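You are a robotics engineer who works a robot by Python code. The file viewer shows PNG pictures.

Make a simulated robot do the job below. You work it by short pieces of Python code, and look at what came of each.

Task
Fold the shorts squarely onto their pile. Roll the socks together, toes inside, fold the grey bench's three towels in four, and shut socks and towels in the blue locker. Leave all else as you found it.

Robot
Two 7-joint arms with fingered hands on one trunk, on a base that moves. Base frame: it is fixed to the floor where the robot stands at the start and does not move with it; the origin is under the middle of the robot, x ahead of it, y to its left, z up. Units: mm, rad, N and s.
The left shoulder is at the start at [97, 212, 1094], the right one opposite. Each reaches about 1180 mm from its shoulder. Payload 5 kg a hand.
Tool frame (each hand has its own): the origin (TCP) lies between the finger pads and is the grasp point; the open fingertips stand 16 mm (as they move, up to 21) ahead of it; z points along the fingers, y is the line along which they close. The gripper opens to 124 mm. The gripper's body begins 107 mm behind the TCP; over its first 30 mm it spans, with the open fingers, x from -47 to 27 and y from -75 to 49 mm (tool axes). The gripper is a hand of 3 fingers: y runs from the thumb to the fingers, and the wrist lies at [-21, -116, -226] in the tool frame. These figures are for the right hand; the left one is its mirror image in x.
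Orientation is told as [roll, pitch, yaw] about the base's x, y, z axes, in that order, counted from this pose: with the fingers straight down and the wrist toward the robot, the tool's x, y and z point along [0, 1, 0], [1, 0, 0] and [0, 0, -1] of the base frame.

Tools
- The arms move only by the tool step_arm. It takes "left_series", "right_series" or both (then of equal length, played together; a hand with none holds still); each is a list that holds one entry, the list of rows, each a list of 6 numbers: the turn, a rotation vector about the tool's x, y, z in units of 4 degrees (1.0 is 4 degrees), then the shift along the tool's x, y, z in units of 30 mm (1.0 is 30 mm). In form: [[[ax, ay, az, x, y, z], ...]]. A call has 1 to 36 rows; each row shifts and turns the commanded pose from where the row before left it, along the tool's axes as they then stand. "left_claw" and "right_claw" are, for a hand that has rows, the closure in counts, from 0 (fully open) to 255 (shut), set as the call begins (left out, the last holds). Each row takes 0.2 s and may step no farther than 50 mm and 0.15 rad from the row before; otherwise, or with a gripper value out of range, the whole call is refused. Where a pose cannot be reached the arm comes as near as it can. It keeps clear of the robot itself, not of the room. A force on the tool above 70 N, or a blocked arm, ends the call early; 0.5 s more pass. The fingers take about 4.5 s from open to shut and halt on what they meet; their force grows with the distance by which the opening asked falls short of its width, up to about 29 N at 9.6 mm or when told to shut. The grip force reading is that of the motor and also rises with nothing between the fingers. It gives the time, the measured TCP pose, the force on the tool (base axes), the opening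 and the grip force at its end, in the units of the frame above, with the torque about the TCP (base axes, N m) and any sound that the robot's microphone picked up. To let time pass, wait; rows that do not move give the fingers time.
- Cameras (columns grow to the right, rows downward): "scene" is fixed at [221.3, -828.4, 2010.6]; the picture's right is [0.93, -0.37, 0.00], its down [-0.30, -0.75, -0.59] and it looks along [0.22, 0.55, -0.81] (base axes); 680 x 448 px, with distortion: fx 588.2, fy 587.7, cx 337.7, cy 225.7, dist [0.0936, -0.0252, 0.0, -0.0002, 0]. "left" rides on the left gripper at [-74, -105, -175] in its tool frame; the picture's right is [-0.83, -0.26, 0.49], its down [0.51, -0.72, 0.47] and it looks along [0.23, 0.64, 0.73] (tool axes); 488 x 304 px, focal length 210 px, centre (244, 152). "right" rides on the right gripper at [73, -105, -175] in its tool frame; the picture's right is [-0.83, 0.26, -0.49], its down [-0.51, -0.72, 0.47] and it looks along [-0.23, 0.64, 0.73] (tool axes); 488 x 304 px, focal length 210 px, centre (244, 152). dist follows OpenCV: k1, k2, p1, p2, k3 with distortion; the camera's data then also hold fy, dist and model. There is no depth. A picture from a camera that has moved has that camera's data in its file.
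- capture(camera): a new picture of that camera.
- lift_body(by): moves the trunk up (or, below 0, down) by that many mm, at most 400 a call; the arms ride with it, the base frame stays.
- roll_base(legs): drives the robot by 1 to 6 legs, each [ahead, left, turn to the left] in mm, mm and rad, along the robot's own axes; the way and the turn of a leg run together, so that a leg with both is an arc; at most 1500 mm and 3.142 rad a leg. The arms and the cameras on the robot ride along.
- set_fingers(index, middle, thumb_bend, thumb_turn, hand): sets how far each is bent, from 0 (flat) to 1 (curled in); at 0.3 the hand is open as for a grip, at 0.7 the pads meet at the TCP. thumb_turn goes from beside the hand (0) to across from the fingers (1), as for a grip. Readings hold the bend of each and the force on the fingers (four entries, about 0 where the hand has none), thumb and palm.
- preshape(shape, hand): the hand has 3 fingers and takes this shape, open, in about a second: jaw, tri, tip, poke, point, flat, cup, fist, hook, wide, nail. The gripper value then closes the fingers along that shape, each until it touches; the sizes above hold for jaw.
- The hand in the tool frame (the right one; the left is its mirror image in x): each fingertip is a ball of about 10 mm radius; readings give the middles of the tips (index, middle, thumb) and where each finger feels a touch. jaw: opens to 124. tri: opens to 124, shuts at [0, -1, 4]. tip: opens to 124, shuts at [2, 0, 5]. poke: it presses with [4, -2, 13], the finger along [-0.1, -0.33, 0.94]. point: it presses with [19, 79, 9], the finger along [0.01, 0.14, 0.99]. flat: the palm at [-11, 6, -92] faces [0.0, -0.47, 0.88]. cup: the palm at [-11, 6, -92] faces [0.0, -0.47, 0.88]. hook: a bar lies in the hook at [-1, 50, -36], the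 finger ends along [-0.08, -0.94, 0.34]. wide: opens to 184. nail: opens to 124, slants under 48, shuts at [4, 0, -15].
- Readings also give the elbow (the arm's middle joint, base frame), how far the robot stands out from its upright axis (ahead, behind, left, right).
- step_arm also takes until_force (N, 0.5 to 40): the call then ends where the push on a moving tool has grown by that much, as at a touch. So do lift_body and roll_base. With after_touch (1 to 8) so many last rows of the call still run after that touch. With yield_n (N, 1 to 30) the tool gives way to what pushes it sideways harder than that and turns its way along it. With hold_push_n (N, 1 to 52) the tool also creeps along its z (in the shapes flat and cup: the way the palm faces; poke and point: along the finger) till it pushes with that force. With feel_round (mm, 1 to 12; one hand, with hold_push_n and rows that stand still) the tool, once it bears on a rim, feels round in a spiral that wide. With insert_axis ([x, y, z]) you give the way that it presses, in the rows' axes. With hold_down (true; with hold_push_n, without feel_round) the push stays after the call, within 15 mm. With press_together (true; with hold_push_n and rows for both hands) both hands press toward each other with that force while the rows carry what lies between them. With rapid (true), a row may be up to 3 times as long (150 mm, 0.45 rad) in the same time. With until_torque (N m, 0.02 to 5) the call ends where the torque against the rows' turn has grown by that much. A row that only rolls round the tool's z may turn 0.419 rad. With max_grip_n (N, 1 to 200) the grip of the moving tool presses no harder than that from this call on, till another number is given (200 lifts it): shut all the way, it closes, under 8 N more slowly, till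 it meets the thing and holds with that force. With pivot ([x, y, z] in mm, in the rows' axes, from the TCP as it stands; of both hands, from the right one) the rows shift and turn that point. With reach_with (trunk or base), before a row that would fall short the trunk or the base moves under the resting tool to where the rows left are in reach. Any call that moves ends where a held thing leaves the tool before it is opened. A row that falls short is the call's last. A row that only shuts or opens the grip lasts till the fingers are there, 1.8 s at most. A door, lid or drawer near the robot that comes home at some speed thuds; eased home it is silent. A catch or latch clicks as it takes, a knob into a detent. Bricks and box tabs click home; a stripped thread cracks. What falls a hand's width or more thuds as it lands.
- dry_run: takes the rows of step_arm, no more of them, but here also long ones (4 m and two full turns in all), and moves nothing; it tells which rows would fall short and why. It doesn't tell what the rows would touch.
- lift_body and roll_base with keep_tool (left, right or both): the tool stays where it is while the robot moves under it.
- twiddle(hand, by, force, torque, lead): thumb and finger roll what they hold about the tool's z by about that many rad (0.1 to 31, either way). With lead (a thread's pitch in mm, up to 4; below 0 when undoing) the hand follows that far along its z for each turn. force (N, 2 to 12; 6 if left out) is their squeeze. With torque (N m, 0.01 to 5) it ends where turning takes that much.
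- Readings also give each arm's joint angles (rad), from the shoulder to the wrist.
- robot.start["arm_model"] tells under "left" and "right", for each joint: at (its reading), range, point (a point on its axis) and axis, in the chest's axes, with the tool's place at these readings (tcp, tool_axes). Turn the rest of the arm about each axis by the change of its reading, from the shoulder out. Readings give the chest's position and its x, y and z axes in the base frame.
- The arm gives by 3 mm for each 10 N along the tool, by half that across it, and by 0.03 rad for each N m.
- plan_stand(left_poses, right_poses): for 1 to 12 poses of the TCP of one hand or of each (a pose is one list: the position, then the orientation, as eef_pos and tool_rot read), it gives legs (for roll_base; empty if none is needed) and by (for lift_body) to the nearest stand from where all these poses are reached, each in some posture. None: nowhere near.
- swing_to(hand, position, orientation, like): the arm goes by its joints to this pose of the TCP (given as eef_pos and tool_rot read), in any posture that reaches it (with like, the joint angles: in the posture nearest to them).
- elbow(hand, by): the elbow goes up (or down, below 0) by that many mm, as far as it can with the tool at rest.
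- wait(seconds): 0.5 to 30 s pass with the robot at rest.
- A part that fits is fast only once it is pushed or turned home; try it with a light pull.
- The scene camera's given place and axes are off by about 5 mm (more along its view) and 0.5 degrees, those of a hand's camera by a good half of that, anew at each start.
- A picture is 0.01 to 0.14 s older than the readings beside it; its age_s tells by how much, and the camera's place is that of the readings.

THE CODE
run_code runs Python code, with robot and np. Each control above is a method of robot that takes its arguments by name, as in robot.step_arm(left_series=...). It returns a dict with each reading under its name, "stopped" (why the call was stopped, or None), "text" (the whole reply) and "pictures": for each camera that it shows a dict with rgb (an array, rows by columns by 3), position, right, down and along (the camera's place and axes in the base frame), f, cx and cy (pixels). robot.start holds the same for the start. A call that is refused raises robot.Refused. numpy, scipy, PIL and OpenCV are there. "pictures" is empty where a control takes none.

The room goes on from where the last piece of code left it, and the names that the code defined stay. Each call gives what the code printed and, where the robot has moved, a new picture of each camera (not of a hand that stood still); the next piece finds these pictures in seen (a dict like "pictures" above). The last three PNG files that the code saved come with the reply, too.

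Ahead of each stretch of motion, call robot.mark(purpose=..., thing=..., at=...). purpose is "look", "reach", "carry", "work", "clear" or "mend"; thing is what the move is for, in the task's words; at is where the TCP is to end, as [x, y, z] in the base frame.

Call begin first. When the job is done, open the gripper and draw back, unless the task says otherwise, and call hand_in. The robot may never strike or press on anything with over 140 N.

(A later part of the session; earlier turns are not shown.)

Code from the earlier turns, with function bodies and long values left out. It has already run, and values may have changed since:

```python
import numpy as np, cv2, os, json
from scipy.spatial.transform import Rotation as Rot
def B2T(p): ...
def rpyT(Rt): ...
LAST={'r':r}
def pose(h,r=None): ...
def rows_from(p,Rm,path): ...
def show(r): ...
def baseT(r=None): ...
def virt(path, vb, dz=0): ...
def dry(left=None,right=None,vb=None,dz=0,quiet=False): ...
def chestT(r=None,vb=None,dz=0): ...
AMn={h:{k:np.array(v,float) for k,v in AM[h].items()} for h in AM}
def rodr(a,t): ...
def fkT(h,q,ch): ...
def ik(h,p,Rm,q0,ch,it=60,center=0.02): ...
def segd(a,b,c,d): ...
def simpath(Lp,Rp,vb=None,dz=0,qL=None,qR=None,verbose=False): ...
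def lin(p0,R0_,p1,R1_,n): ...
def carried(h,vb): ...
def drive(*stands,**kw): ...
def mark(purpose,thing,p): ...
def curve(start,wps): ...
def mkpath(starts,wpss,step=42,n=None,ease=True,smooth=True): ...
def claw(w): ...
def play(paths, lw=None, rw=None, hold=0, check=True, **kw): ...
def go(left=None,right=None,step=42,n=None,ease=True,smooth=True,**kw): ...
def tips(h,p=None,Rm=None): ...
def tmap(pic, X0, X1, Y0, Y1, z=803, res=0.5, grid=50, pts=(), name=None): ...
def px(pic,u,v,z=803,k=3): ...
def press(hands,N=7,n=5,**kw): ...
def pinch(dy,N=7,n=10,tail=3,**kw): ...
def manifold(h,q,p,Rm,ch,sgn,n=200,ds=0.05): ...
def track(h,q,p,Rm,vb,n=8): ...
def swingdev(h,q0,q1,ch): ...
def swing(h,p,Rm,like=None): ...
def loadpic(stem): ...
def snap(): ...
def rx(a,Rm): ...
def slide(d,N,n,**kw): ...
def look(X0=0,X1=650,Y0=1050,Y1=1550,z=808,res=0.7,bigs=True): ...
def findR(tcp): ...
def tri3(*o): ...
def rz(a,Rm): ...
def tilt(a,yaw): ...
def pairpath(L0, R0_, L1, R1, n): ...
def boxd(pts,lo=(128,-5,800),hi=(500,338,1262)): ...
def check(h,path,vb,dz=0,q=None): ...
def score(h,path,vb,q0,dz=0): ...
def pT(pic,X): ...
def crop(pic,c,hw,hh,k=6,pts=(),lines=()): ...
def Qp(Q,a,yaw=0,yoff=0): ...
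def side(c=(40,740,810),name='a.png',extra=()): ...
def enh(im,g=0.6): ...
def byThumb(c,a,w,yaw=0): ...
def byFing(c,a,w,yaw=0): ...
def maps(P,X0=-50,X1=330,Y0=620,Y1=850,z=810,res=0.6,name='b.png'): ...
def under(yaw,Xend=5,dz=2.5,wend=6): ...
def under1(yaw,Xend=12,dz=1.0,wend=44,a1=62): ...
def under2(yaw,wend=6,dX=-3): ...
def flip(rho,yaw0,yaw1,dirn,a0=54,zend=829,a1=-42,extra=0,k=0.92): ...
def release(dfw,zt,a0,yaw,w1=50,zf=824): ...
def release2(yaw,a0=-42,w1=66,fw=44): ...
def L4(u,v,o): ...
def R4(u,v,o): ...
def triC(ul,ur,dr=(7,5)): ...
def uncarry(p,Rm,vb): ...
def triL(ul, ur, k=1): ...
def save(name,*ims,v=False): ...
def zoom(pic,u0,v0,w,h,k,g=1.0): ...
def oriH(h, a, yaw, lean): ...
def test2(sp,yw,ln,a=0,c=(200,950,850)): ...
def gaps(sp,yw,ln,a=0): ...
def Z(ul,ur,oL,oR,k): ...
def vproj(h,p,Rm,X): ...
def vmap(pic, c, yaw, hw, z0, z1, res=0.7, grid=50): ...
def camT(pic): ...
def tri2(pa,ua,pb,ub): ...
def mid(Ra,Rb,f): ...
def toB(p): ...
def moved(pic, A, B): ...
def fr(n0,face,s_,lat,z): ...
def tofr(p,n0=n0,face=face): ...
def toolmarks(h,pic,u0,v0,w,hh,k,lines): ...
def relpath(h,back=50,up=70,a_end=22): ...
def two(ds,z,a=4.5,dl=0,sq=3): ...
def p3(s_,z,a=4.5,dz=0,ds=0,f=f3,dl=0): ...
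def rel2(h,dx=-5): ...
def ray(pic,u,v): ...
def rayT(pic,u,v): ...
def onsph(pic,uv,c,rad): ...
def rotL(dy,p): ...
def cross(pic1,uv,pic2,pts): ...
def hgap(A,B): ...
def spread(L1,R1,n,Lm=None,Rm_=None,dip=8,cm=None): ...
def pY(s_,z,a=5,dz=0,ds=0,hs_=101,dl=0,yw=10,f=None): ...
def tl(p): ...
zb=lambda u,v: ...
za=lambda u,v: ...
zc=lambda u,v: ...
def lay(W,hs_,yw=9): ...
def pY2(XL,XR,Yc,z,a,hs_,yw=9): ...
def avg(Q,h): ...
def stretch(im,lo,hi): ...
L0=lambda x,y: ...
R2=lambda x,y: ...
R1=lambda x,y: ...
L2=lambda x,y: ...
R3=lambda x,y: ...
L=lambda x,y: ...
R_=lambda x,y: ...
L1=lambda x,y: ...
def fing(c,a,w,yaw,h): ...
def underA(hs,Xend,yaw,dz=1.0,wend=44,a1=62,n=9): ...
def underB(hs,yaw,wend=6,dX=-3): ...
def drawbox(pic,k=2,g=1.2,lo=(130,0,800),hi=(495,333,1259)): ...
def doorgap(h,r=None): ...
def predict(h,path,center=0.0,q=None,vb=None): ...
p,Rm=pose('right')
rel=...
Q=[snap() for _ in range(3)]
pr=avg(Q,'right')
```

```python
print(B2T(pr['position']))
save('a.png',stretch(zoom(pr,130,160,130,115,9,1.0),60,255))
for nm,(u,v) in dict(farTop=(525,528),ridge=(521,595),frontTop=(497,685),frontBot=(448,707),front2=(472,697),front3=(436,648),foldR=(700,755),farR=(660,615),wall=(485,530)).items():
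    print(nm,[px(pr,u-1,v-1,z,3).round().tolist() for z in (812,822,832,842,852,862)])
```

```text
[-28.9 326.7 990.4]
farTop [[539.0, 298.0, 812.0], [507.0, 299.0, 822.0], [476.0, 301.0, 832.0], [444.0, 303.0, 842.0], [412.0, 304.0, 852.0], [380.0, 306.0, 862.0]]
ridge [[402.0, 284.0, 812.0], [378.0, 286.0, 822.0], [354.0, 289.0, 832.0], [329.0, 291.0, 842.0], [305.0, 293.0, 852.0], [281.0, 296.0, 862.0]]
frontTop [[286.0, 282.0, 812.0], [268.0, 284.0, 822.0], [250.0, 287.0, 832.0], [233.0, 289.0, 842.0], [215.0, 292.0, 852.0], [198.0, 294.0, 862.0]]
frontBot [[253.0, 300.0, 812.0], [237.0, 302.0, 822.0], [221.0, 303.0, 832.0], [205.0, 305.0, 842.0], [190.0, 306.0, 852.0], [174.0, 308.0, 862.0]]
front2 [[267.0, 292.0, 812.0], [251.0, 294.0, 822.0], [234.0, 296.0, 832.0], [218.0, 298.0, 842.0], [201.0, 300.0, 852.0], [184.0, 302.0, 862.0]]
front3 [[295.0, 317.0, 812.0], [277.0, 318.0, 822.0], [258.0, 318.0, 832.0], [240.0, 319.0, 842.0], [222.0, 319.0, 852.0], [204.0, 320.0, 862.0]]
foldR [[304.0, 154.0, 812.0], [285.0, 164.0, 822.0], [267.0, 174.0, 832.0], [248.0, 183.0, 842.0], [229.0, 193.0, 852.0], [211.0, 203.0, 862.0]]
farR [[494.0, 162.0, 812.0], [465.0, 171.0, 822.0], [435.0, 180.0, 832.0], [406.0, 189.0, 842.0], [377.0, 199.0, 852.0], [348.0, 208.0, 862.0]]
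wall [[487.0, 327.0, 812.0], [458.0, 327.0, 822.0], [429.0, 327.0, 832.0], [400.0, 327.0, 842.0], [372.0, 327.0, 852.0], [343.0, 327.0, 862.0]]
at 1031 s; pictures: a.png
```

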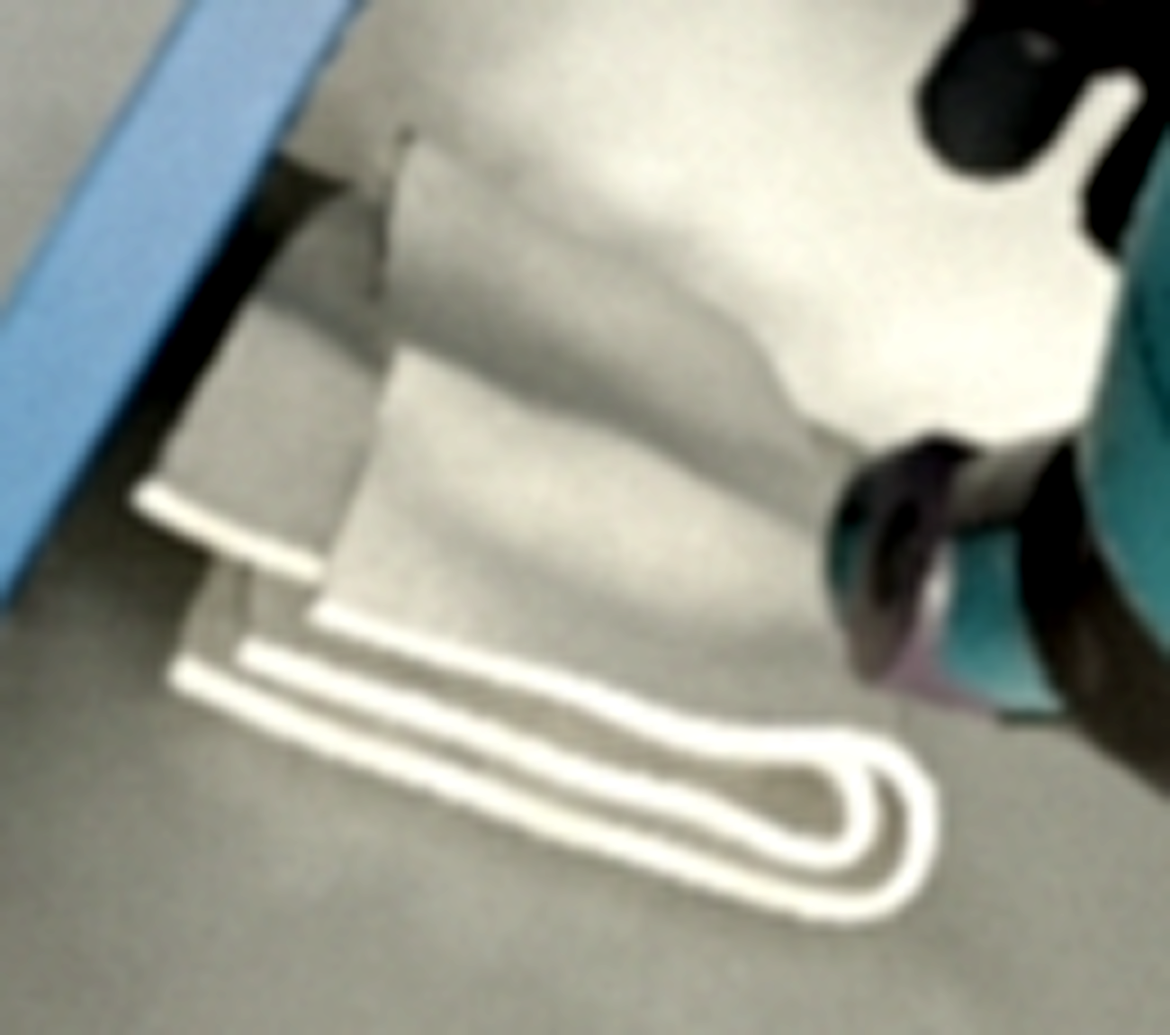

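```python
pl,Rl=pose('left')
def ypath(p0,R0_):
    wp=[((20,330,1020),tilt(66,-12)),((60,150,990),tilt(64,-12)),((200,105,970),tilt(62,-10)),((410,100,935),tilt(58,-10)),((345,100,839),tilt(48,-10)),((372,98,839),tilt(48,-10))]
    return mkpath([(p0,R0_)],[wp],step=90,ease=False)[0]
def carry(p,Rm,vb):
    cb=baseT();Q=Rot.from_euler('z',vb[2]-cb[2],degrees=True).as_matrix()
    return Q@(np.array(p,float)-[cb[0],cb[1],0])+[vb[0],vb[1],0],Q@Rm
for vb in (None,(-545,480,-10),(-540,400,-8)):
    print('stand',vb)
    s=(pl,Rl) if vb is None else carry(pl,Rl,vb)
    pa=ypath(*s)
    predict('left',pa[1::2]+pa[-1:],vb=vb)
    print(dry(left=pa,vb=vb,quiet=True)[:400])
print(AMn['left']['range'])
```

```text
stand None
[  22.  496. 1036.] [0.82, 0.56, -1.19, 2.31, -1.12, -1.35, 1.31] err 0 elb [-230.  995.  913.] door 613 Lwall 428 hand R/L/floor None
[  20.  354. 1023.] [0.88, 0.26, -1.25, 2.06, -1.15, -1.36, 1.25] err 0 elb [-214.  852.  882.] door 478 Lwall 369 hand R/L/floor None
[  38.  202. 1001.] [0.96, -0.04, -1.27, 1.68, -1.16, -1.34, 1.32] err 0 elb [-212.  707.  896.] door 326 Lwall 336 hand R/L/floor None
[119. 120. 980.] [1.07, -0.2, -1.21, 1.3, -1.13, -1.25, 1.46] err 0 elb [-194.  625.  941.] door 226 Lwall 273 hand R/L/floor (85, 171, 147)
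[283. 102. 961.] [1.28, -0.31, -1.12, 0.79, -1.1, -1.02, 1.72] err 0 elb [-149.  565. 1024.] door 174 Lwall 149 hand R/L/floor (65, 145, 114)
[410. 100. 935.] [1.54, -0.4, -1.57, 0.29, -0.69, -0.81, 2.09] err 34 elb [-125.  518. 1120.] door 198 Lwall 65 hand R/L/floor (28, 101, 91)
[372.  98. 839.] [1.47, -0.4, -1.57, 0.31, -0.57, -0.77, 2.0] err 37 elb [-139.  521. 1091.] door 196 Lwall 85 hand R/L/floor (25, 105, 6)
[372.  98. 839.] [1.47, -0.4, -1.57, 0.31, -0.57, -0.77, 2.0] err 37 elb [-139.  521. 1091.] door 196 Lwall 85 hand R/L/floor (25, 105, 6)
left hand would fall short: row 6, 7, 8, 9, 10, 11, 12, 13, 14 (row 6: the arm would meet the other arm; short by 82.0 mm and 0.0 rad; the last pose is in reach with the trunk moved by -100.0 mm; with reach_with the robot looks for a place from which the rows are in reach)
stand (-545, 480, -10)
[  22.  385. 1028.] [0.79, 0.6, -1.21, 2.34, -1.14, -1.34, 1.33] err 0 elb [-239.  885.  916.] door 504 Lwall 377 hand R/L/floor None
[  29.  243. 1007.] [0.85, 0.3, -1.26, 2.1, -1.15, -1.34, 1.27] err 0 elb [-218.  743.  878.] door 368 Lwall 345 hand R/L/floor None
[ 76. 137. 986.] [0.93, 0.09, -1.25, 1.8, -1.12, -1.3, 1.32] err 0 elb [-198.  641.  886.] door 254 Lwall 305 hand R/L/floor None
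[217. 104. 968.] [1.07, 0.01, -1.15, 1.46, -1.04, -1.15, 1.46] err 0 elb [-148.  594.  929.] door 189 Lwall 194 hand R/L/floor (67, 151, 119)
[380. 100. 949.] [1.26, -0.08, -1.09, 0.99, -1.0, -0.91, 1.68] err 0 elb [ -95.  542. 1000.] door 162 Lwall 77 hand R/L/floor (28, 101, 101)
[364. 100. 864.] [1.21, -0.11, -1.09, 0.91, -0.94, -0.88, 1.67] err 0 elb [-114.  532.  983.] door 159 Lwall 91 hand R/L/floor (28, 102, 30)
[372.  98. 839.] [1.22, -0.14, -1.08, 0.83, -0.9, -0.84, 1.67] err 0 elb [-114.  518.  990.] door 158 Lwall 88 hand R/L/floor (25, 105, 6)
left hand would fall short: row 6, 7, 8, 9, 10, 11, 12, 13 (row 6: the arm would meet the other arm; short by 25.0 mm and 0.0 rad; the last pose is in reach with the trunk moved by -100.0 mm; with reach_with the robot looks for a place from which the rows are in reach)
stand (-540, 400, -8)
[  20.  327. 1019.] [0.77, 0.65, -1.22, 2.36, -1.14, -1.29, 1.37] err 0 elb [-255.  835.  924.] door 452 Lwall 362 hand R/L/floor None
[ 45. 181. 997.] [0.85, 0.32, -1.26, 2.09, -1.13, -1.3, 1.29] err 0 elb [-223.  683.  880.] door 305 Lwall 332 hand R/L/floor None
[138. 115. 978.] [0.95, 0.18, -1.2, 1.81, -1.06, -1.23, 1.36] err 0 elb [-182.  612.  896.] door 217 Lwall 257 hand R/L/floor (77, 173, 145)
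[298. 102. 960.] [1.11, 0.11, -1.12, 1.44, -0.96, -1.03, 1.51] err 0 elb [-124.  573.  944.] door 171 Lwall 133 hand R/L/floor (64, 117, 113)
[410. 100. 933.] [1.24, 0.03, -1.09, 1.08, -0.95, -0.85, 1.66] err 0 elb [-88. 527. 990.] door 167 Lwall 61 hand R/L/floor (28, 101, 91)
[372.  98. 839.] [1.17, 0.01, -1.09, 1.06, -0.84, -0.85, 1.59] err 0 elb [-113.  524.  962.] door 158 Lwall 86 hand R/L/floor (25, 105, 6)
[372.  98. 839.] [1.17, 0.01, -1.09, 1.06, -0.84, -0.85, 1.59] err 0 elb [-113.  524.  962.] door 158 Lwall 86 hand R/L/floor (25, 105, 6)
left hand would fall short: row 7, 8, 9, 10, 11, 12 (row 7: the arm would meet the other arm; short by 51.0 mm and 0.017 rad; another posture of the arm reaches the last pose; with reach_with the robot looks for a place from which the rows are in reach)
[[-1.2  3. ]
 [-0.4  2.6]
 [-2.6  2.6]
 [ 0.   2.5]
 [-2.9  2.9]
 [-2.   2. ]
 [-3.   3. ]]
at 1031 s; pictures: scene
```

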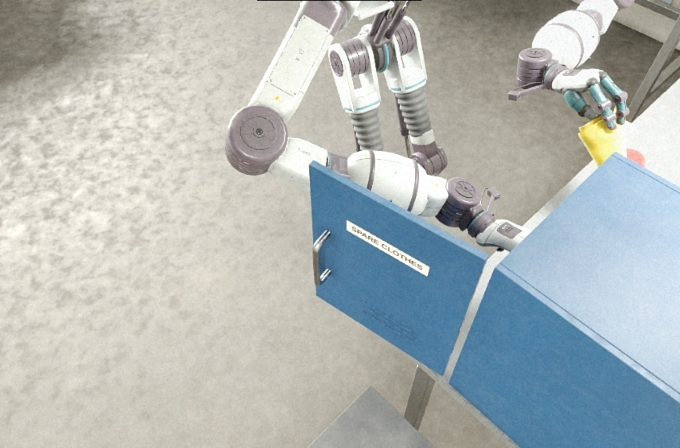

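```python
def ypath(p0,R0_):
    wp=[((40,150,1000),tilt(64,-12)),((200,100,970),tilt(62,-10)),((390,98,935),tilt(58,-10)),((325,98,839),tilt(48,-10)),((355,96,839),tilt(48,-10))]
    return mkpath([(p0,R0_)],[wp],step=90,ease=False)[0]
for vb in ((-560,340,-8),(-580,300,-5),(-600,300,-12),(-620,340,-15)):
    print('stand',vb)
    s=carry(pl,Rl,vb);print(s[0])
    pa=ypath(*s)
    predict('left',pa[1::2]+pa[-1:],vb=vb)
print(LAST['r']['stands out (ahead, behind, left, right)'] if 'stands out (ahead, behind, left, right)' in LAST['r'] else [k for k in LAST['r']])
```

```text
stand (-560, 340, -8)
[  29.2  398.9 1044.6]
[  32.  244. 1022.] [0.82, 0.56, -1.2, 2.28, -1.1, -1.32, 1.33] err 0 elb [-255.  735.  913.] door 357 Lwall 345 hand R/L/floor None
[  40.  150. 1000.] [0.86, 0.38, -1.24, 2.13, -1.09, -1.29, 1.31] err 0 elb [-235.  653.  891.] door 274 Lwall 340 hand R/L/floor None
[153. 105. 977.] [0.98, 0.28, -1.17, 1.84, -1.0, -1.19, 1.4] err 0 elb [-189.  599.  910.] door 203 Lwall 250 hand R/L/floor (67, 183, 145)
[304.  99. 957.] [1.13, 0.21, -1.11, 1.49, -0.91, -0.99, 1.54] err 0 elb [-136.  562.  952.] door 167 Lwall 134 hand R/L/floor (61, 121, 111)
[385.  98. 924.] [1.21, 0.15, -1.09, 1.21, -0.88, -0.85, 1.63] err 0 elb [-110.  527.  979.] door 160 Lwall 81 hand R/L/floor (26, 103, 85)
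[355.  96. 839.] [1.15, 0.13, -1.11, 1.19, -0.78, -0.85, 1.57] err 0 elb [-130.  523.  957.] door 155 Lwall 101 hand R/L/floor (23, 107, 6)
[355.  96. 839.] [1.15, 0.13, -1.11, 1.19, -0.78, -0.85, 1.57] err 0 elb [-130.  523.  957.] door 155 Lwall 101 hand R/L/floor (23, 107, 6)
stand (-580, 300, -5)
[   5.3  389.7 1044.6]
[  17.  227. 1020.] [0.83, 0.56, -1.2, 2.28, -1.09, -1.29, 1.34] err 0 elb [-293.  712.  915.] door 339 Lwall 363 hand R/L/floor None
[ 53. 138. 995.] [0.9, 0.4, -1.22, 2.09, -1.04, -1.22, 1.35] err 0 elb [-260.  638.  902.] door 259 Lwall 334 hand R/L/floor None
[196. 100. 971.] [1.04, 0.28, -1.16, 1.74, -0.95, -1.08, 1.46] err 0 elb [-201.  579.  927.] door 189 Lwall 223 hand R/L/floor (63, 155, 131)
[359.  98. 950.] [1.21, 0.18, -1.11, 1.3, -0.9, -0.84, 1.63] err 0 elb [-142.  525.  978.] door 158 Lwall 105 hand R/L/floor (26, 103, 101)
[342.  98. 861.] [1.16, 0.16, -1.13, 1.23, -0.83, -0.82, 1.61] err 0 elb [-158.  518.  960.] door 158 Lwall 117 hand R/L/floor (26, 104, 28)
[355.  96. 839.] [1.17, 0.14, -1.13, 1.16, -0.77, -0.79, 1.6] err 0 elb [-153.  505.  965.] door 155 Lwall 109 hand R/L/floor (23, 107, 6)
stand (-600, 300, -12)
[  -8.2  317.7 1044.6]
[  23.  175. 1009.] [0.84, 0.58, -1.16, 2.22, -1.06, -1.3, 1.38] err 0 elb [-258.  681.  923.] door 301 Lwall 356 hand R/L/floor None
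[120. 113. 983.] [0.96, 0.44, -1.13, 1.95, -0.97, -1.2, 1.43] err 0 elb [-215.  611.  924.] door 219 Lwall 278 hand R/L/floor (78, 178, 150)
[275.  99. 960.] [1.11, 0.36, -1.08, 1.57, -0.89, -1.0, 1.56] err 0 elb [-162.  563.  959.] door 172 Lwall 158 hand R/L/floor (61, 149, 114)
[389.  98. 931.] [1.23, 0.27, -1.06, 1.21, -0.87, -0.81, 1.69] err 0 elb [-125.  513.  993.] door 161 Lwall 85 hand R/L/floor (26, 103, 90)
[355.  96. 839.] [1.17, 0.26, -1.08, 1.19, -0.75, -0.81, 1.61] err 0 elb [-145.  510.  970.] door 155 Lwall 107 hand R/L/floor (23, 107, 6)
[355.  96. 839.] [1.17, 0.26, -1.08, 1.19, -0.75, -0.81, 1.61] err 0 elb [-145.  510.  970.] door 155 Lwall 107 hand R/L/floor (23, 107, 6)
stand (-620, 340, -15)
[ -28.   326.7 1044.6]
[  13.  182. 1011.] [0.86, 0.56, -1.14, 2.19, -1.05, -1.31, 1.37] err 0 elb [-253.  692.  922.] door 313 Lwall 363 hand R/L/floor None
[113. 115. 984.] [0.98, 0.42, -1.11, 1.9, -0.97, -1.22, 1.43] err 0 elb [-213.  616.  926.] door 223 Lwall 283 hand R/L/floor (81, 184, 151)
[268.  99. 961.] [1.13, 0.34, -1.06, 1.51, -0.9, -1.02, 1.57] err 0 elb [-163.  566.  963.] door 174 Lwall 164 hand R/L/floor (61, 149, 114)
[390.  98. 933.] [1.26, 0.24, -1.05, 1.1, -0.9, -0.8, 1.72] err 0 elb [-127.  510. 1004.] door 161 Lwall 86 hand R/L/floor (26, 103, 91)
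[355.  96. 839.] [1.2, 0.22, -1.06, 1.09, -0.77, -0.8, 1.64] err 0 elb [-148.  507.  978.] door 155 Lwall 108 hand R/L/floor (23, 107, 6)
[355.  96. 839.] [1.2, 0.22, -1.06, 1.09, -0.77, -0.8, 1.64] err 0 elb [-148.  507.  978.] door 155 Lwall 108 hand R/L/floor (23, 107, 6)
['stopped', 'text', 'time', 'left_eef_pos', 'left_tool_rot', 'left_ft_force', 'left_ft_torque', 'left_width', 'left_gripper_force', 'left_shape', 'left_bend', 'left_finger forces', 'left_fingertips', 'left_joint angles', 'left_elbow', 'right_eef_pos', 'right_tool_rot', 'right_ft_force', 'right_ft_torque', 'right_width', 'right_gripper_force', 'right_shape', 'right_bend', 'right_finger forces', 'right_fingertips', 'right_joint angles', 'right_elbow', "right joints allow a turn about the tool's z of", 'trunk travel left (down, up)', 'robot x, y, heading', 'stands out', 'chest position', 'chest axes', 'pictures']
at 1031 s; pictures: none, as the robot has not moved
```

```python
def swivel(h,p,Rm,vb,q0,dz=0,n=8,d=0.12):
    ch=chestT(vb=vb,dz=dz);out=[]
    q0,e,er,pts=ik(h,np.array(p,float),Rm,q0,ch,center=0)
    for sg in(-1,1):
        q=q0.copy();prev=None
        for i in range(n):
            pts,axs,t,A=fkT(h,q,ch)
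            J=np.vstack([np.cross(axs,t-pts).T/300,axs.T]);nv=np.linalg.svd(J)[2][-1]
            if prev is None:
                if (fkT(h,q+0.01*nv,ch)[0][3][2]-pts[3][2])*sg<0: nv=-nv
            elif nv@prev<0: nv=-nv
            prev=nv
            q,e,er,pts=ik(h,np.array(p,float),Rm,q+d*nv,ch,center=0,it=15)
            out.append((sg*(i+1),q.copy(),e,pts))
    return sorted(out,key=lambda a:a[0])
def fa_clear(pts):
    el,w=pts[3],pts[5];F=el+(w-el)*np.linspace(0,1,40)[:,None]
    lw=np.linalg.norm(F[:,:2]-[130,321],axis=1).min()
    be=np.linalg.norm(np.c_[np.minimum(F[:,0],0),np.maximum(F[:,2]-802,0)],axis=1).min()
    return round(lw),round(be)
for vb in ((-560,400,-8),(-580,320,-8)):
  for P in (((385,98,925),tilt(58,-10)),((355,96,839),tilt(48,-10))):
    print(vb,P[0])
    for k,q,e,pts in swivel('left',*P,vb,[1.21,0.15,-1.09,1.21,-0.88,-0.85,1.63],n=8,d=0.15)[:8]:
        print('  ',k,np.round(q,2).tolist(),round(e),pts[3].round(),fa_clear(pts))
print(LAST['r']['stands out'])
```

```text
(-560, 400, -8) (385, 98, 925)
   -8 [0.95, -0.3, -0.34, 1.07, -1.56, -0.41, 1.45] 0 [-229.  408.  926.] (126, 137)
   -7 [0.97, -0.25, -0.43, 1.07, -1.47, -0.46, 1.46] 0 [-216.  426.  926.] (121, 136)
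   -6 [1.0, -0.2, -0.52, 1.07, -1.39, -0.52, 1.48] 0 [-202.  444.  928.] (116, 137)
   -5 [1.03, -0.16, -0.62, 1.07, -1.32, -0.58, 1.5] 0 [-187.  462.  933.] (110, 138)
   -4 [1.06, -0.11, -0.72, 1.07, -1.24, -0.64, 1.54] 0 [-171.  478.  940.] (104, 141)
   -3 [1.1, -0.07, -0.81, 1.07, -1.17, -0.7, 1.57] 0 [-155.  493.  949.] (98, 144)
   -2 [1.14, -0.03, -0.91, 1.07, -1.1, -0.76, 1.61] 0 [-140.  506.  960.] (92, 144)
   -1 [1.19, -0.0, -1.01, 1.07, -1.03, -0.81, 1.65] 0 [-124.  518.  974.] (86, 144)
(-560, 400, -8) (355, 96, 839)
   -8 [0.89, -0.32, -0.32, 1.05, -1.33, -0.43, 1.23] 0 [-252.  404.  914.] (142, 102)
   -7 [0.91, -0.27, -0.42, 1.05, -1.27, -0.48, 1.27] 0 [-239.  423.  912.] (137, 102)
   -6 [0.94, -0.22, -0.52, 1.05, -1.2, -0.54, 1.31] 0 [-224.  442.  913.] (133, 102)
   -5 [0.97, -0.17, -0.62, 1.05, -1.14, -0.6, 1.35] 0 [-209.  459.  917.] (127, 102)
   -4 [1.01, -0.12, -0.72, 1.05, -1.07, -0.66, 1.4] 0 [-193.  476.  923.] (122, 102)
   -3 [1.05, -0.08, -0.82, 1.05, -1.01, -0.71, 1.45] 0 [-176.  490.  931.] (117, 102)
   -2 [1.09, -0.05, -0.92, 1.05, -0.95, -0.76, 1.5] 0 [-160.  503.  942.] (111, 102)
   -1 [1.14, -0.01, -1.02, 1.05, -0.88, -0.81, 1.55] 0 [-143.  514.  954.] (106, 102)
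(-580, 320, -8) (385, 98, 925)
   -8 [0.92, -0.21, -0.3, 1.18, -1.36, -0.33, 1.3] 0 [-247.  375.  906.] (134, 129)
   -7 [0.94, -0.15, -0.4, 1.18, -1.3, -0.4, 1.34] 0 [-234.  398.  907.] (129, 129)
   -6 [0.96, -0.09, -0.49, 1.18, -1.25, -0.46, 1.39] 0 [-219.  420.  911.] (123, 130)
   -5 [1.0, -0.04, -0.59, 1.18, -1.2, -0.53, 1.44] 0 [-204.  440.  917.] (117, 132)
   -4 [1.03, 0.01, -0.69, 1.18, -1.14, -0.59, 1.49] 0 [-189.  459.  926.] (111, 136)
   -3 [1.08, 0.06, -0.79, 1.18, -1.09, -0.65, 1.54] 0 [-173.  477.  938.] (105, 140)
   -2 [1.12, 0.1, -0.89, 1.18, -1.04, -0.71, 1.59] 0 [-157.  492.  951.] (99, 144)
   -1 [1.17, 0.14, -0.99, 1.18, -0.98, -0.76, 1.64] 0 [-141.  505.  967.] (93, 144)
(-580, 320, -8) (355, 96, 839)
   -8 [0.86, -0.21, -0.31, 1.16, -1.09, -0.39, 1.05] 0 [-269.  376.  893.] (147, 98)
   -7 [0.88, -0.15, -0.4, 1.16, -1.06, -0.44, 1.13] 0 [-256.  398.  893.] (143, 98)
   -6 [0.91, -0.1, -0.5, 1.16, -1.03, -0.5, 1.2] 0 [-241.  419.  896.] (138, 99)
   -5 [0.94, -0.04, -0.6, 1.16, -1.0, -0.56, 1.27] 0 [-226.  440.  902.] (133, 101)
   -4 [0.98, 0.01, -0.7, 1.16, -0.96, -0.61, 1.34] 0 [-210.  458.  910.] (128, 102)
   -3 [1.02, 0.05, -0.79, 1.16, -0.92, -0.67, 1.4] 0 [-194.  475.  920.] (122, 102)
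   -2 [1.06, 0.09, -0.89, 1.16, -0.87, -0.72, 1.47] 0 [-177.  490.  933.] (117, 102)
   -1 [1.11, 0.13, -1.0, 1.16, -0.82, -0.76, 1.53] 0 [-160.  502.  947.] (112, 102)
[830.0, 260.0, 660.0, 690.0]
at 1031 s; pictures: none, as the robot has not moved
```

```python
VB=(-590,310,-10)
pr_,Rr=pose('right')
pk=(np.array([-285,312,865.]),tilt(50,-2))
pa=mkpath([(pr_,Rr)],[[((-40,275,935),tilt(48,-2)),pk]],step=45)[0]
predict('right',pa[::2]+pa[-1:])
print(dry(right=pa,quiet=True))
print('at target',carry(*pk,VB)[0]);
q=np.array(LAST['r']['right_joint angles'])
for p_,R_ in pa: q,e,er,pts=ik('right',p_,R_,q,chestT(),center=0)
print('elbow at target',carry(pts[3],np.eye(3),VB)[0],'wrist',carry(pts[5],np.eye(3),VB)[0])
s=carry(pl,Rl,VB);pa2=ypath(*s)
print([hgap(x,carry(*pk,VB))[0] for x in pa2])
```

```text
[151. 248. 945.] [1.44, 1.06, -1.58, 2.0, -0.54, -0.84, 1.87] err 0 elb [-407.  -40. 1162.] door 140 Lwall 238 hand R/L/floor (205, 46, 111)
[ 77. 258. 942.] [1.38, 1.16, -1.6, 2.16, -0.63, -0.92, 1.89] err 0 elb [-454.  -54. 1168.] door 174 Lwall 306 hand R/L/floor None
[ -3. 270. 938.] [1.29, 1.25, -1.64, 2.31, -0.77, -1.01, 1.93] err 0 elb [-501.  -64. 1176.] door 220 Lwall 384 hand R/L/floor None
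[-83. 281. 930.] [1.18, 1.33, -1.7, 2.42, -0.94, -1.11, 1.97] err 0 elb [-543.  -68. 1185.] door 270 Lwall 462 hand R/L/floor None
[-162.  293.  911.] [1.06, 1.38, -1.79, 2.48, -1.15, -1.21, 2.02] err 0 elb [-574.  -69. 1189.] door 319 Lwall 540 hand R/L/floor None
[-239.  305.  884.] [0.92, 1.38, -1.89, 2.47, -1.38, -1.34, 2.06] err 0 elb [-594.  -65. 1181.] door 359 Lwall 617 hand R/L/floor None
[-285.  312.  865.] [0.84, 1.37, -1.95, 2.44, -1.5, -1.42, 2.08] err 0 elb [-601.  -62. 1169.] door 377 Lwall 663 hand R/L/floor None
[-285.  312.  865.] [0.84, 1.37, -1.95, 2.44, -1.5, -1.42, 2.08] err 0 elb [-601.  -62. 1169.] door 377 Lwall 663 hand R/L/floor None
every row is in reach
at target [-304.6   10.3  865. ]
elbow at target [-607.4 -373.4 1169.1] wrist [-551.9  -10.3  921.2]
[184, 132, 115, 147, 211, 279, 360, 397, 354, 367]
at 1031 s; pictures: scene
```

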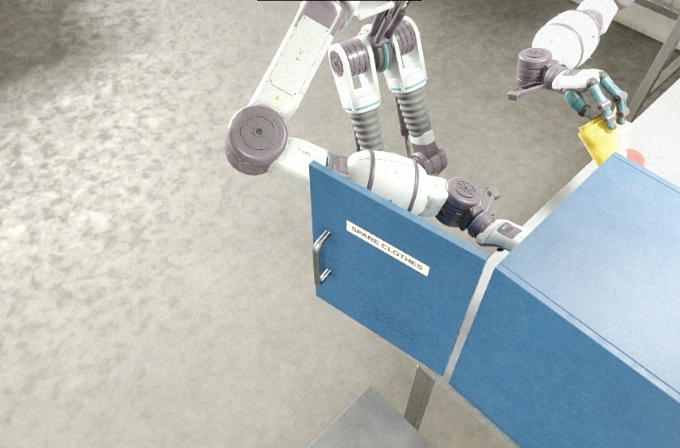

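```python
pk=(np.array([-275,312,835.]),tilt(50,-2))
mark('clear','white towel',pk[0])
r=go(right=[((-40,275,912),tilt(48,-2)),pk],step=48)
mark('carry','yellow towel',carry(pl,Rl,VB)[0])
r=drive(VB)
```

```text
t 1034.0 stopped: None base [-560.6  620.8] -11.9 chest z 1299.5
  L [  31.2  639.9 1044.6] rpy [ -0.5 -67.7  -9.5] F [1.4 0.5 0.1] w 0.0 g 29.0 ff [0.0, 0.0, 0.0, 0.0, 0.1, 0.0] elb [-265.  1144.7 1004.8]
  R [-273.9  310.7  834.5] rpy [ -0.1 -50.2  -1.9] F [0.5 0.7 0. ] w 31.0 g 0.1 ff [0.0, 0.0, 0.0, 0.0, 0.0, 0.0] elb [-586.5  -57.  1146.8]
  > right joints allow a turn about the tool's z of: [1.396, -1.571]
t 1037.7 stopped: None base [-592.6  303.4] -10.1 chest z 1299.5
  L [  -0.3  346.4 1044.4] rpy [ -0.6 -67.7  -7.6] F [1.5 0.4 0. ] w 0.0 g 28.7 ff [0.0, 0.0, 0.0, 0.0, 0.1, 0.0] elb [-313.1  840.6 1004.9]
  R [-295.1    7.6  834.2] rpy [ -0.2 -50.1   0. ] F [0.6 0.4 0. ] w 31.0 g 0.1 ff [0.0, 0.0, 0.0, 0.1, 0.0, 0.0] elb [-596.  -370.  1146.9]
at 1038 s; pictures: scene, right, left
```

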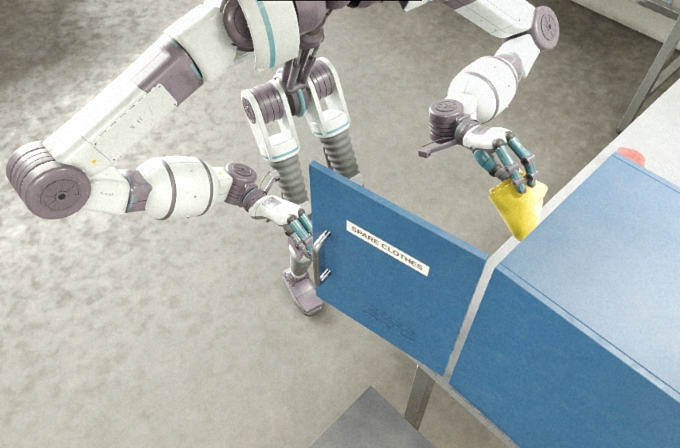

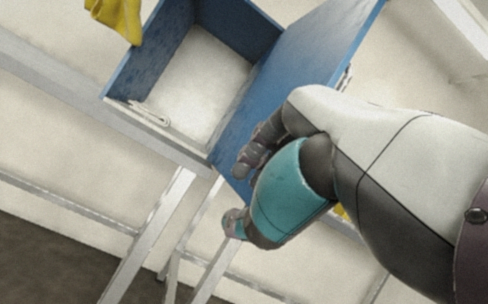

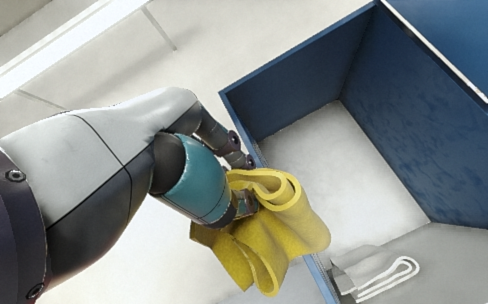

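```python
Q=[snap() for _ in range(3)];pL=avg(Q,'left');pR=avg(Q,'right')
save('a.png',drawbox(pL,3,1.0))
save('b.png',zoom(pR,60,0,240,190,6,1.0))
save('c.png',tmap(pL,100,520,-30,360,z=811,res=0.5))
print(B2T(pL['position']),B2T(pR['position']))
```

```text
[-211.   301.4 1014.2] [-497.4   81.   865.3]
at 1038 s; pictures: a.png, b.png, c.png
```

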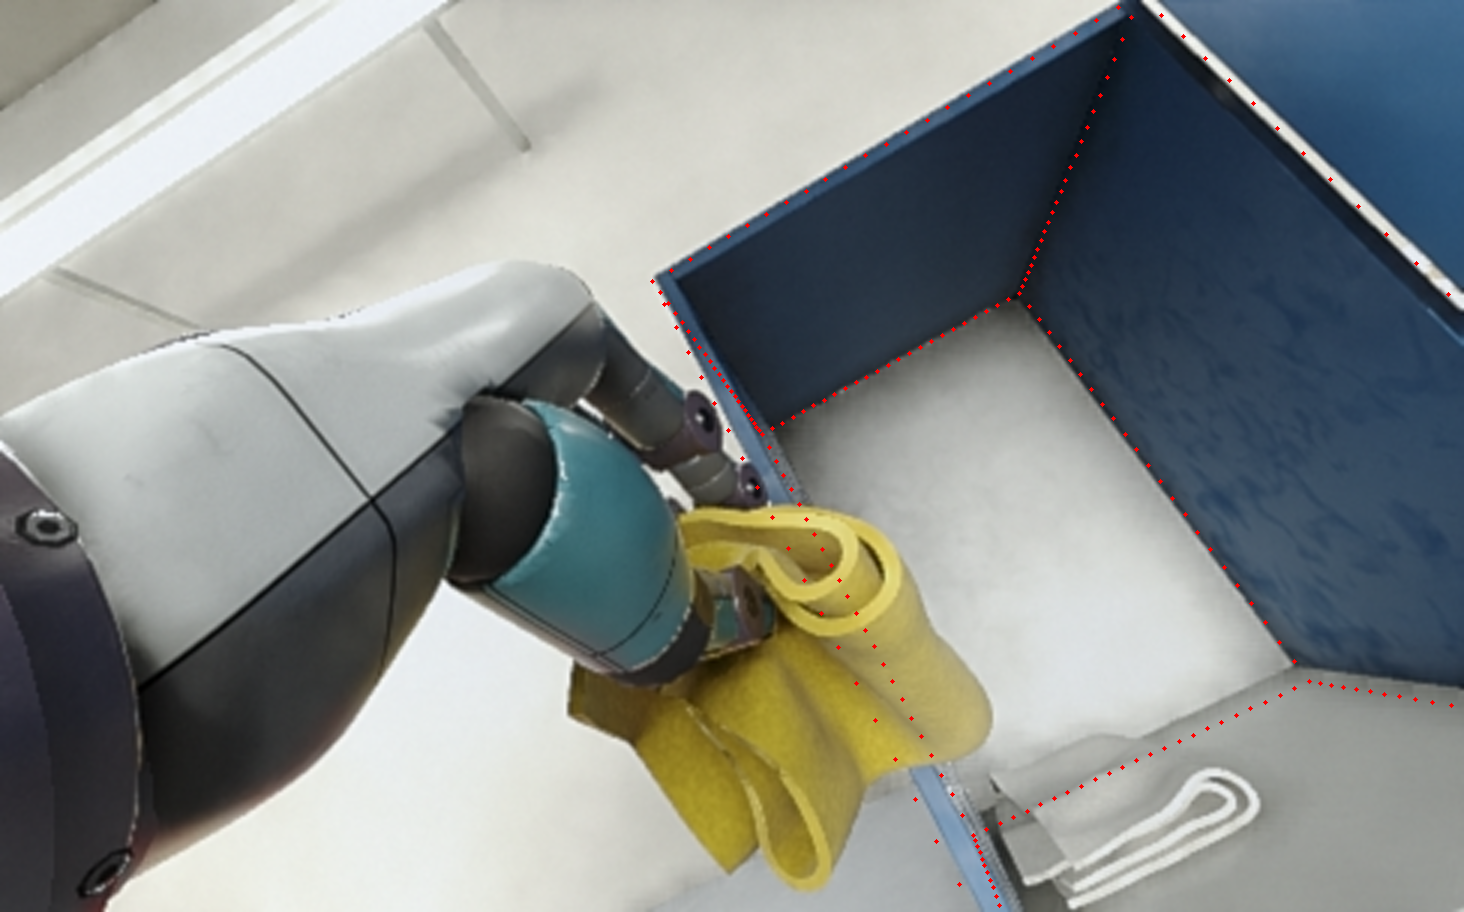

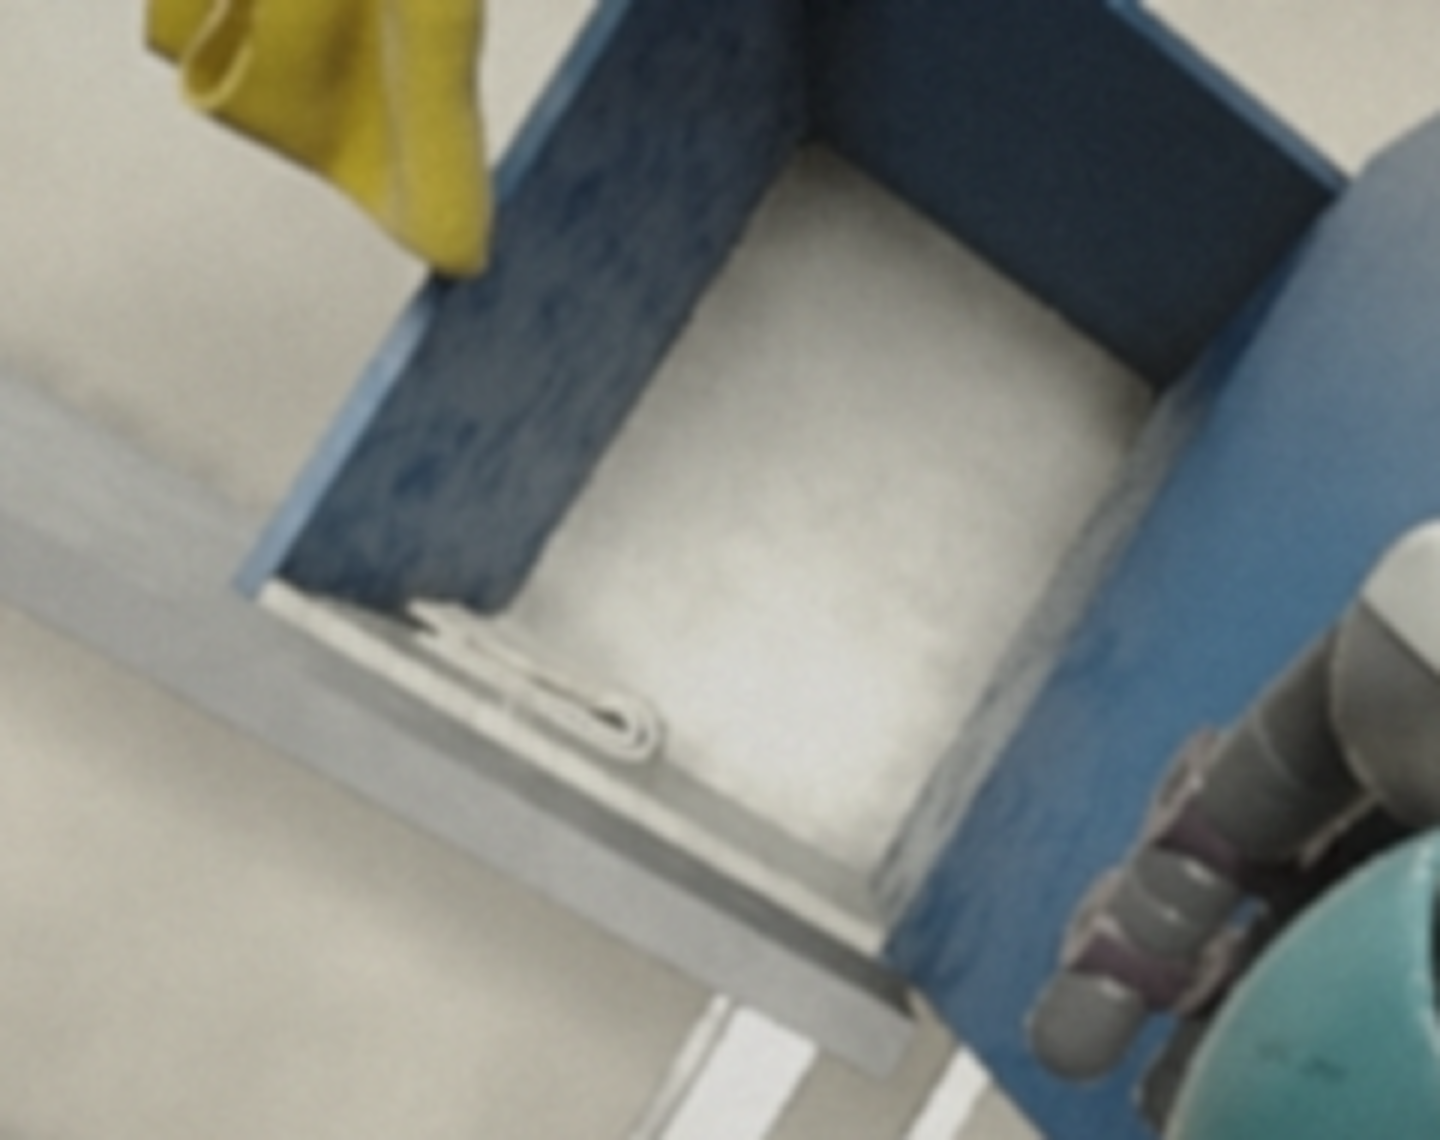

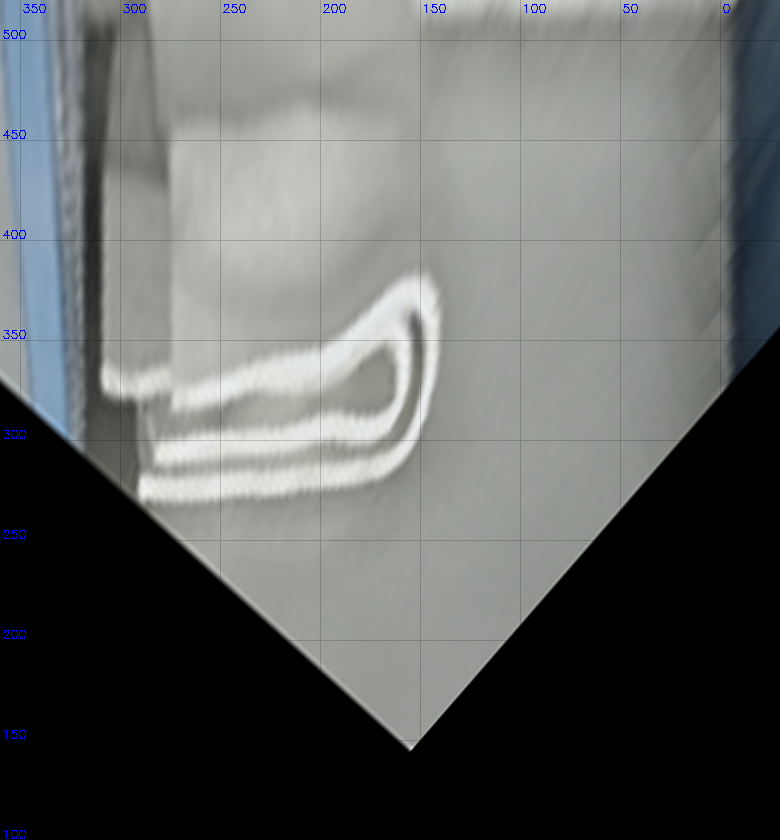

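```python
pl,Rl=pose('left')
for nm,ul,ur in (('lowR',(975/3,745/3),(60+465/6,270/6)),('loop',(808/3,888/3),(60+205/6,105/6)),('cornerL',(728/3,872/3),(60+148/6,45/6))):
    X,e=tri2(pL,ul,pR,ur);print(nm,np.round(X-pl),e)
sc=robot.capture(camera='scene')['pictures']['scene']
save('a.png',zoom(sc,460,130,120,120,8,1.0))
save('b.png',zoom(pL,170,150,180,154,6,0.9))
```

```text
lowR [ 50. -50. -84.] [0.5, 0.5]
loop [  3.  19. -92.] [3.5, 3.5]
cornerL [ 17.  47. -83.] [5.4, 5.4]
at 1038 s; pictures: a.png, b.png
```

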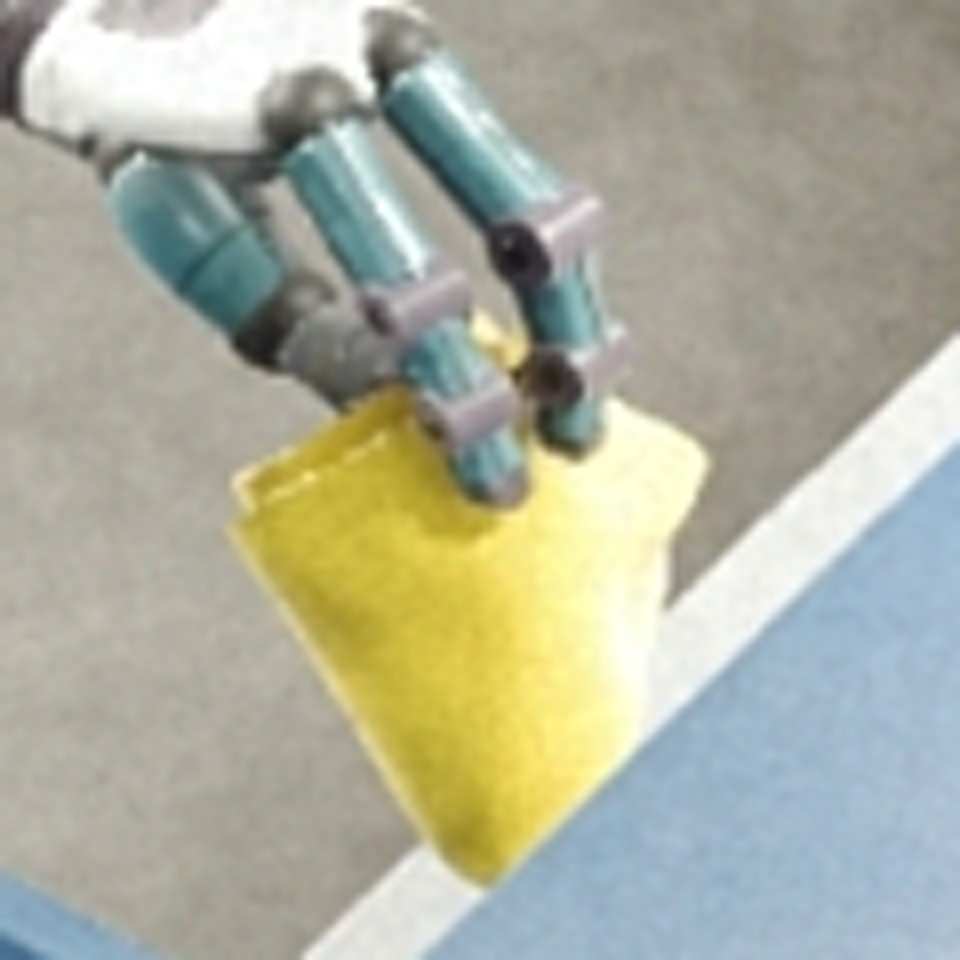

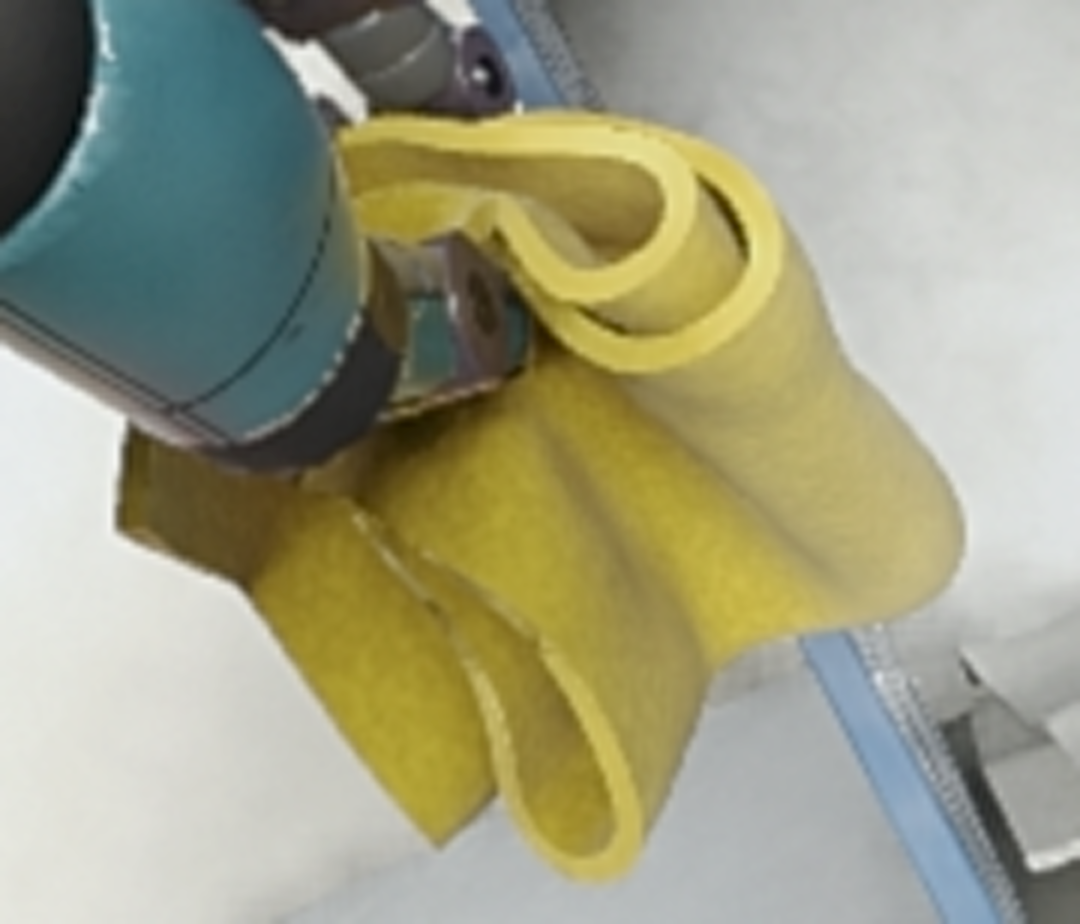

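```python
pl,Rl=pose('left')
wp=[((35,170,1010),tilt(66,-10)),((150,108,975),tilt(64,-10)),((290,103,945),tilt(62,-9))]
pa=mkpath([(pl,Rl)],[wp],step=40)[0]
ext=[((385,103,918),tilt(62,-9)),((380,102,898),tilt(61,-9)),((335,92,882),tilt(57,-11)),((300,84,858),tilt(52,-12)),((285,82,840),tilt(48,-12)),((345,82,839),tilt(48,-12))]
predict('left',pa[1::2]+pa[-1:]+ext)
print(dry(left=pa+ext,quiet=True))
print([hgap(x,pose('right'))[0] for x in pa])
```

```text
[   2.  297. 1038.] [0.77, 0.8, -1.13, 2.4, -1.1, -1.32, 1.45] err 0 elb [-296.  792.  966.] door 412 Lwall 376 hand R/L/floor None
[  14.  226. 1025.] [0.82, 0.63, -1.17, 2.29, -1.1, -1.32, 1.37] err 0 elb [-273.  721.  928.] door 343 Lwall 364 hand R/L/floor None
[  34.  172. 1011.] [0.86, 0.51, -1.18, 2.18, -1.09, -1.3, 1.36] err 0 elb [-256.  670.  912.] door 290 Lwall 349 hand R/L/floor None
[ 80. 131. 993.] [0.91, 0.43, -1.17, 2.03, -1.05, -1.25, 1.4] err 0 elb [-234.  628.  911.] door 241 Lwall 312 hand R/L/floor None
[149. 108. 975.] [0.98, 0.37, -1.15, 1.85, -1.01, -1.17, 1.46] err 0 elb [-208.  599.  922.] door 205 Lwall 257 hand R/L/floor (71, 179, 142)
[214. 104. 960.] [1.04, 0.35, -1.12, 1.69, -0.98, -1.09, 1.53] err 0 elb [-187.  582.  935.] door 188 Lwall 206 hand R/L/floor (67, 151, 109)
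[276. 103. 948.] [1.1, 0.31, -1.1, 1.53, -0.96, -1.01, 1.6] err 0 elb [-166.  562.  950.] door 173 Lwall 160 hand R/L/floor (65, 147, 98)
[290. 103. 945.] [1.11, 0.3, -1.1, 1.49, -0.96, -0.99, 1.62] err 0 elb [-161.  557.  954.] door 170 Lwall 150 hand R/L/floor (65, 120, 96)
[385 103 918] [1.21, 0.21, -1.1, 1.15, -1.05, -0.84, 1.83] err 0 elb [-132.  510.  982.] door 160 Lwall 91 hand R/L/floor (27, 103, 57)
[380 102 898] [1.2, 0.21, -1.11, 1.13, -1.06, -0.84, 1.84] err 0 elb [-136.  507.  977.] door 159 Lwall 95 hand R/L/floor (26, 104, 41)
[335  92 882] [1.14, 0.24, -1.1, 1.27, -0.95, -0.86, 1.71] err 0 elb [-153.  527.  960.] door 158 Lwall 121 hand R/L/floor (25, 105, 41)
[300  84 858] [1.1, 0.25, -1.1, 1.35, -0.84, -0.88, 1.6] err 0 elb [-165.  535.  948.] door 159 Lwall 144 hand R/L/floor (45, 129, 25)
[285  82 840] [1.09, 0.25, -1.11, 1.37, -0.75, -0.89, 1.53] err 0 elb [-170.  537.  943.] door 158 Lwall 153 hand R/L/floor (42, 132, 7)
[345  82 839] [1.16, 0.21, -1.09, 1.19, -0.76, -0.79, 1.6] err 0 elb [-147.  509.  965.] door 149 Lwall 114 hand R/L/floor (17, 112, 6)
every row is in reach
[253, 224, 191, 165, 144, 130, 125, 135, 157, 185, 209, 234, 262, 286, 298]
at 1038 s; pictures: scene
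```

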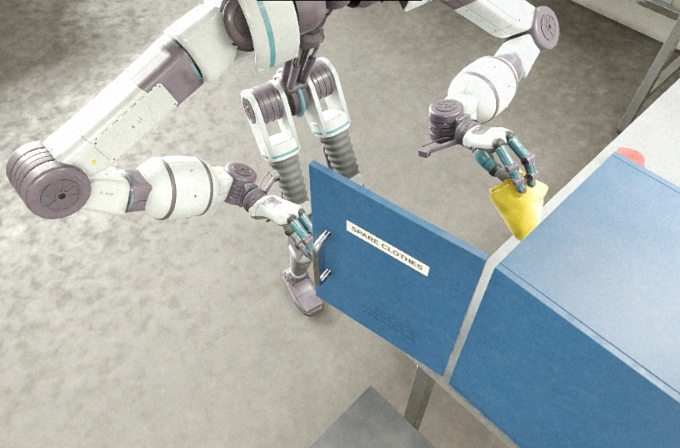

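```python
wp=[((35,170,1010),tilt(66,-10)),((150,108,975),tilt(64,-10)),((290,103,945),tilt(62,-9)),((378,103,920),tilt(62,-9))]
mark('carry','yellow towel',(345,82,839))
r=go(left=wp,step=36)
print(doorgap('left'))
Q=[snap() for _ in range(3)];pL=avg(Q,'left');pR=avg(Q,'right')
save('a.png',zoom(pL,0,0,488,304,3,1.0))
save('b.png',zoom(pR,60,0,240,190,6,1.0))
```

```text
t 1042.4 stopped: None base [-592.6  303.2] -10.1 chest z 1299.4
  L [378.5 102.1 919.8] rpy [  0.3 -62.   -9.4] F [0.9 0.3 0.3] w 0.0 g 28.6 ff [0.0, 0.1, 0.0, 0.1, 0.0, 0.0] elb [-133.5  514.2  980.9]
  R [-295.2    6.7  833.9] rpy [ -0.2 -50.1   0. ] F [ 0.2  0.4 -0.1] w 31.0 g 0.1 ff [0.0, 0.0, 0.0, 0.0, 0.0, 0.1] elb [-596.  -370.  1146.9]
  > left joints allow a turn about the tool's z of: [5.76, -2.443]
('elbow-door', 547, 'forearm-door', 159, 'forearm-leftwall', 94, 'wrist', array([131., 163., 924.]))
at 1043 s; pictures: scene, left, a.png, b.png
```

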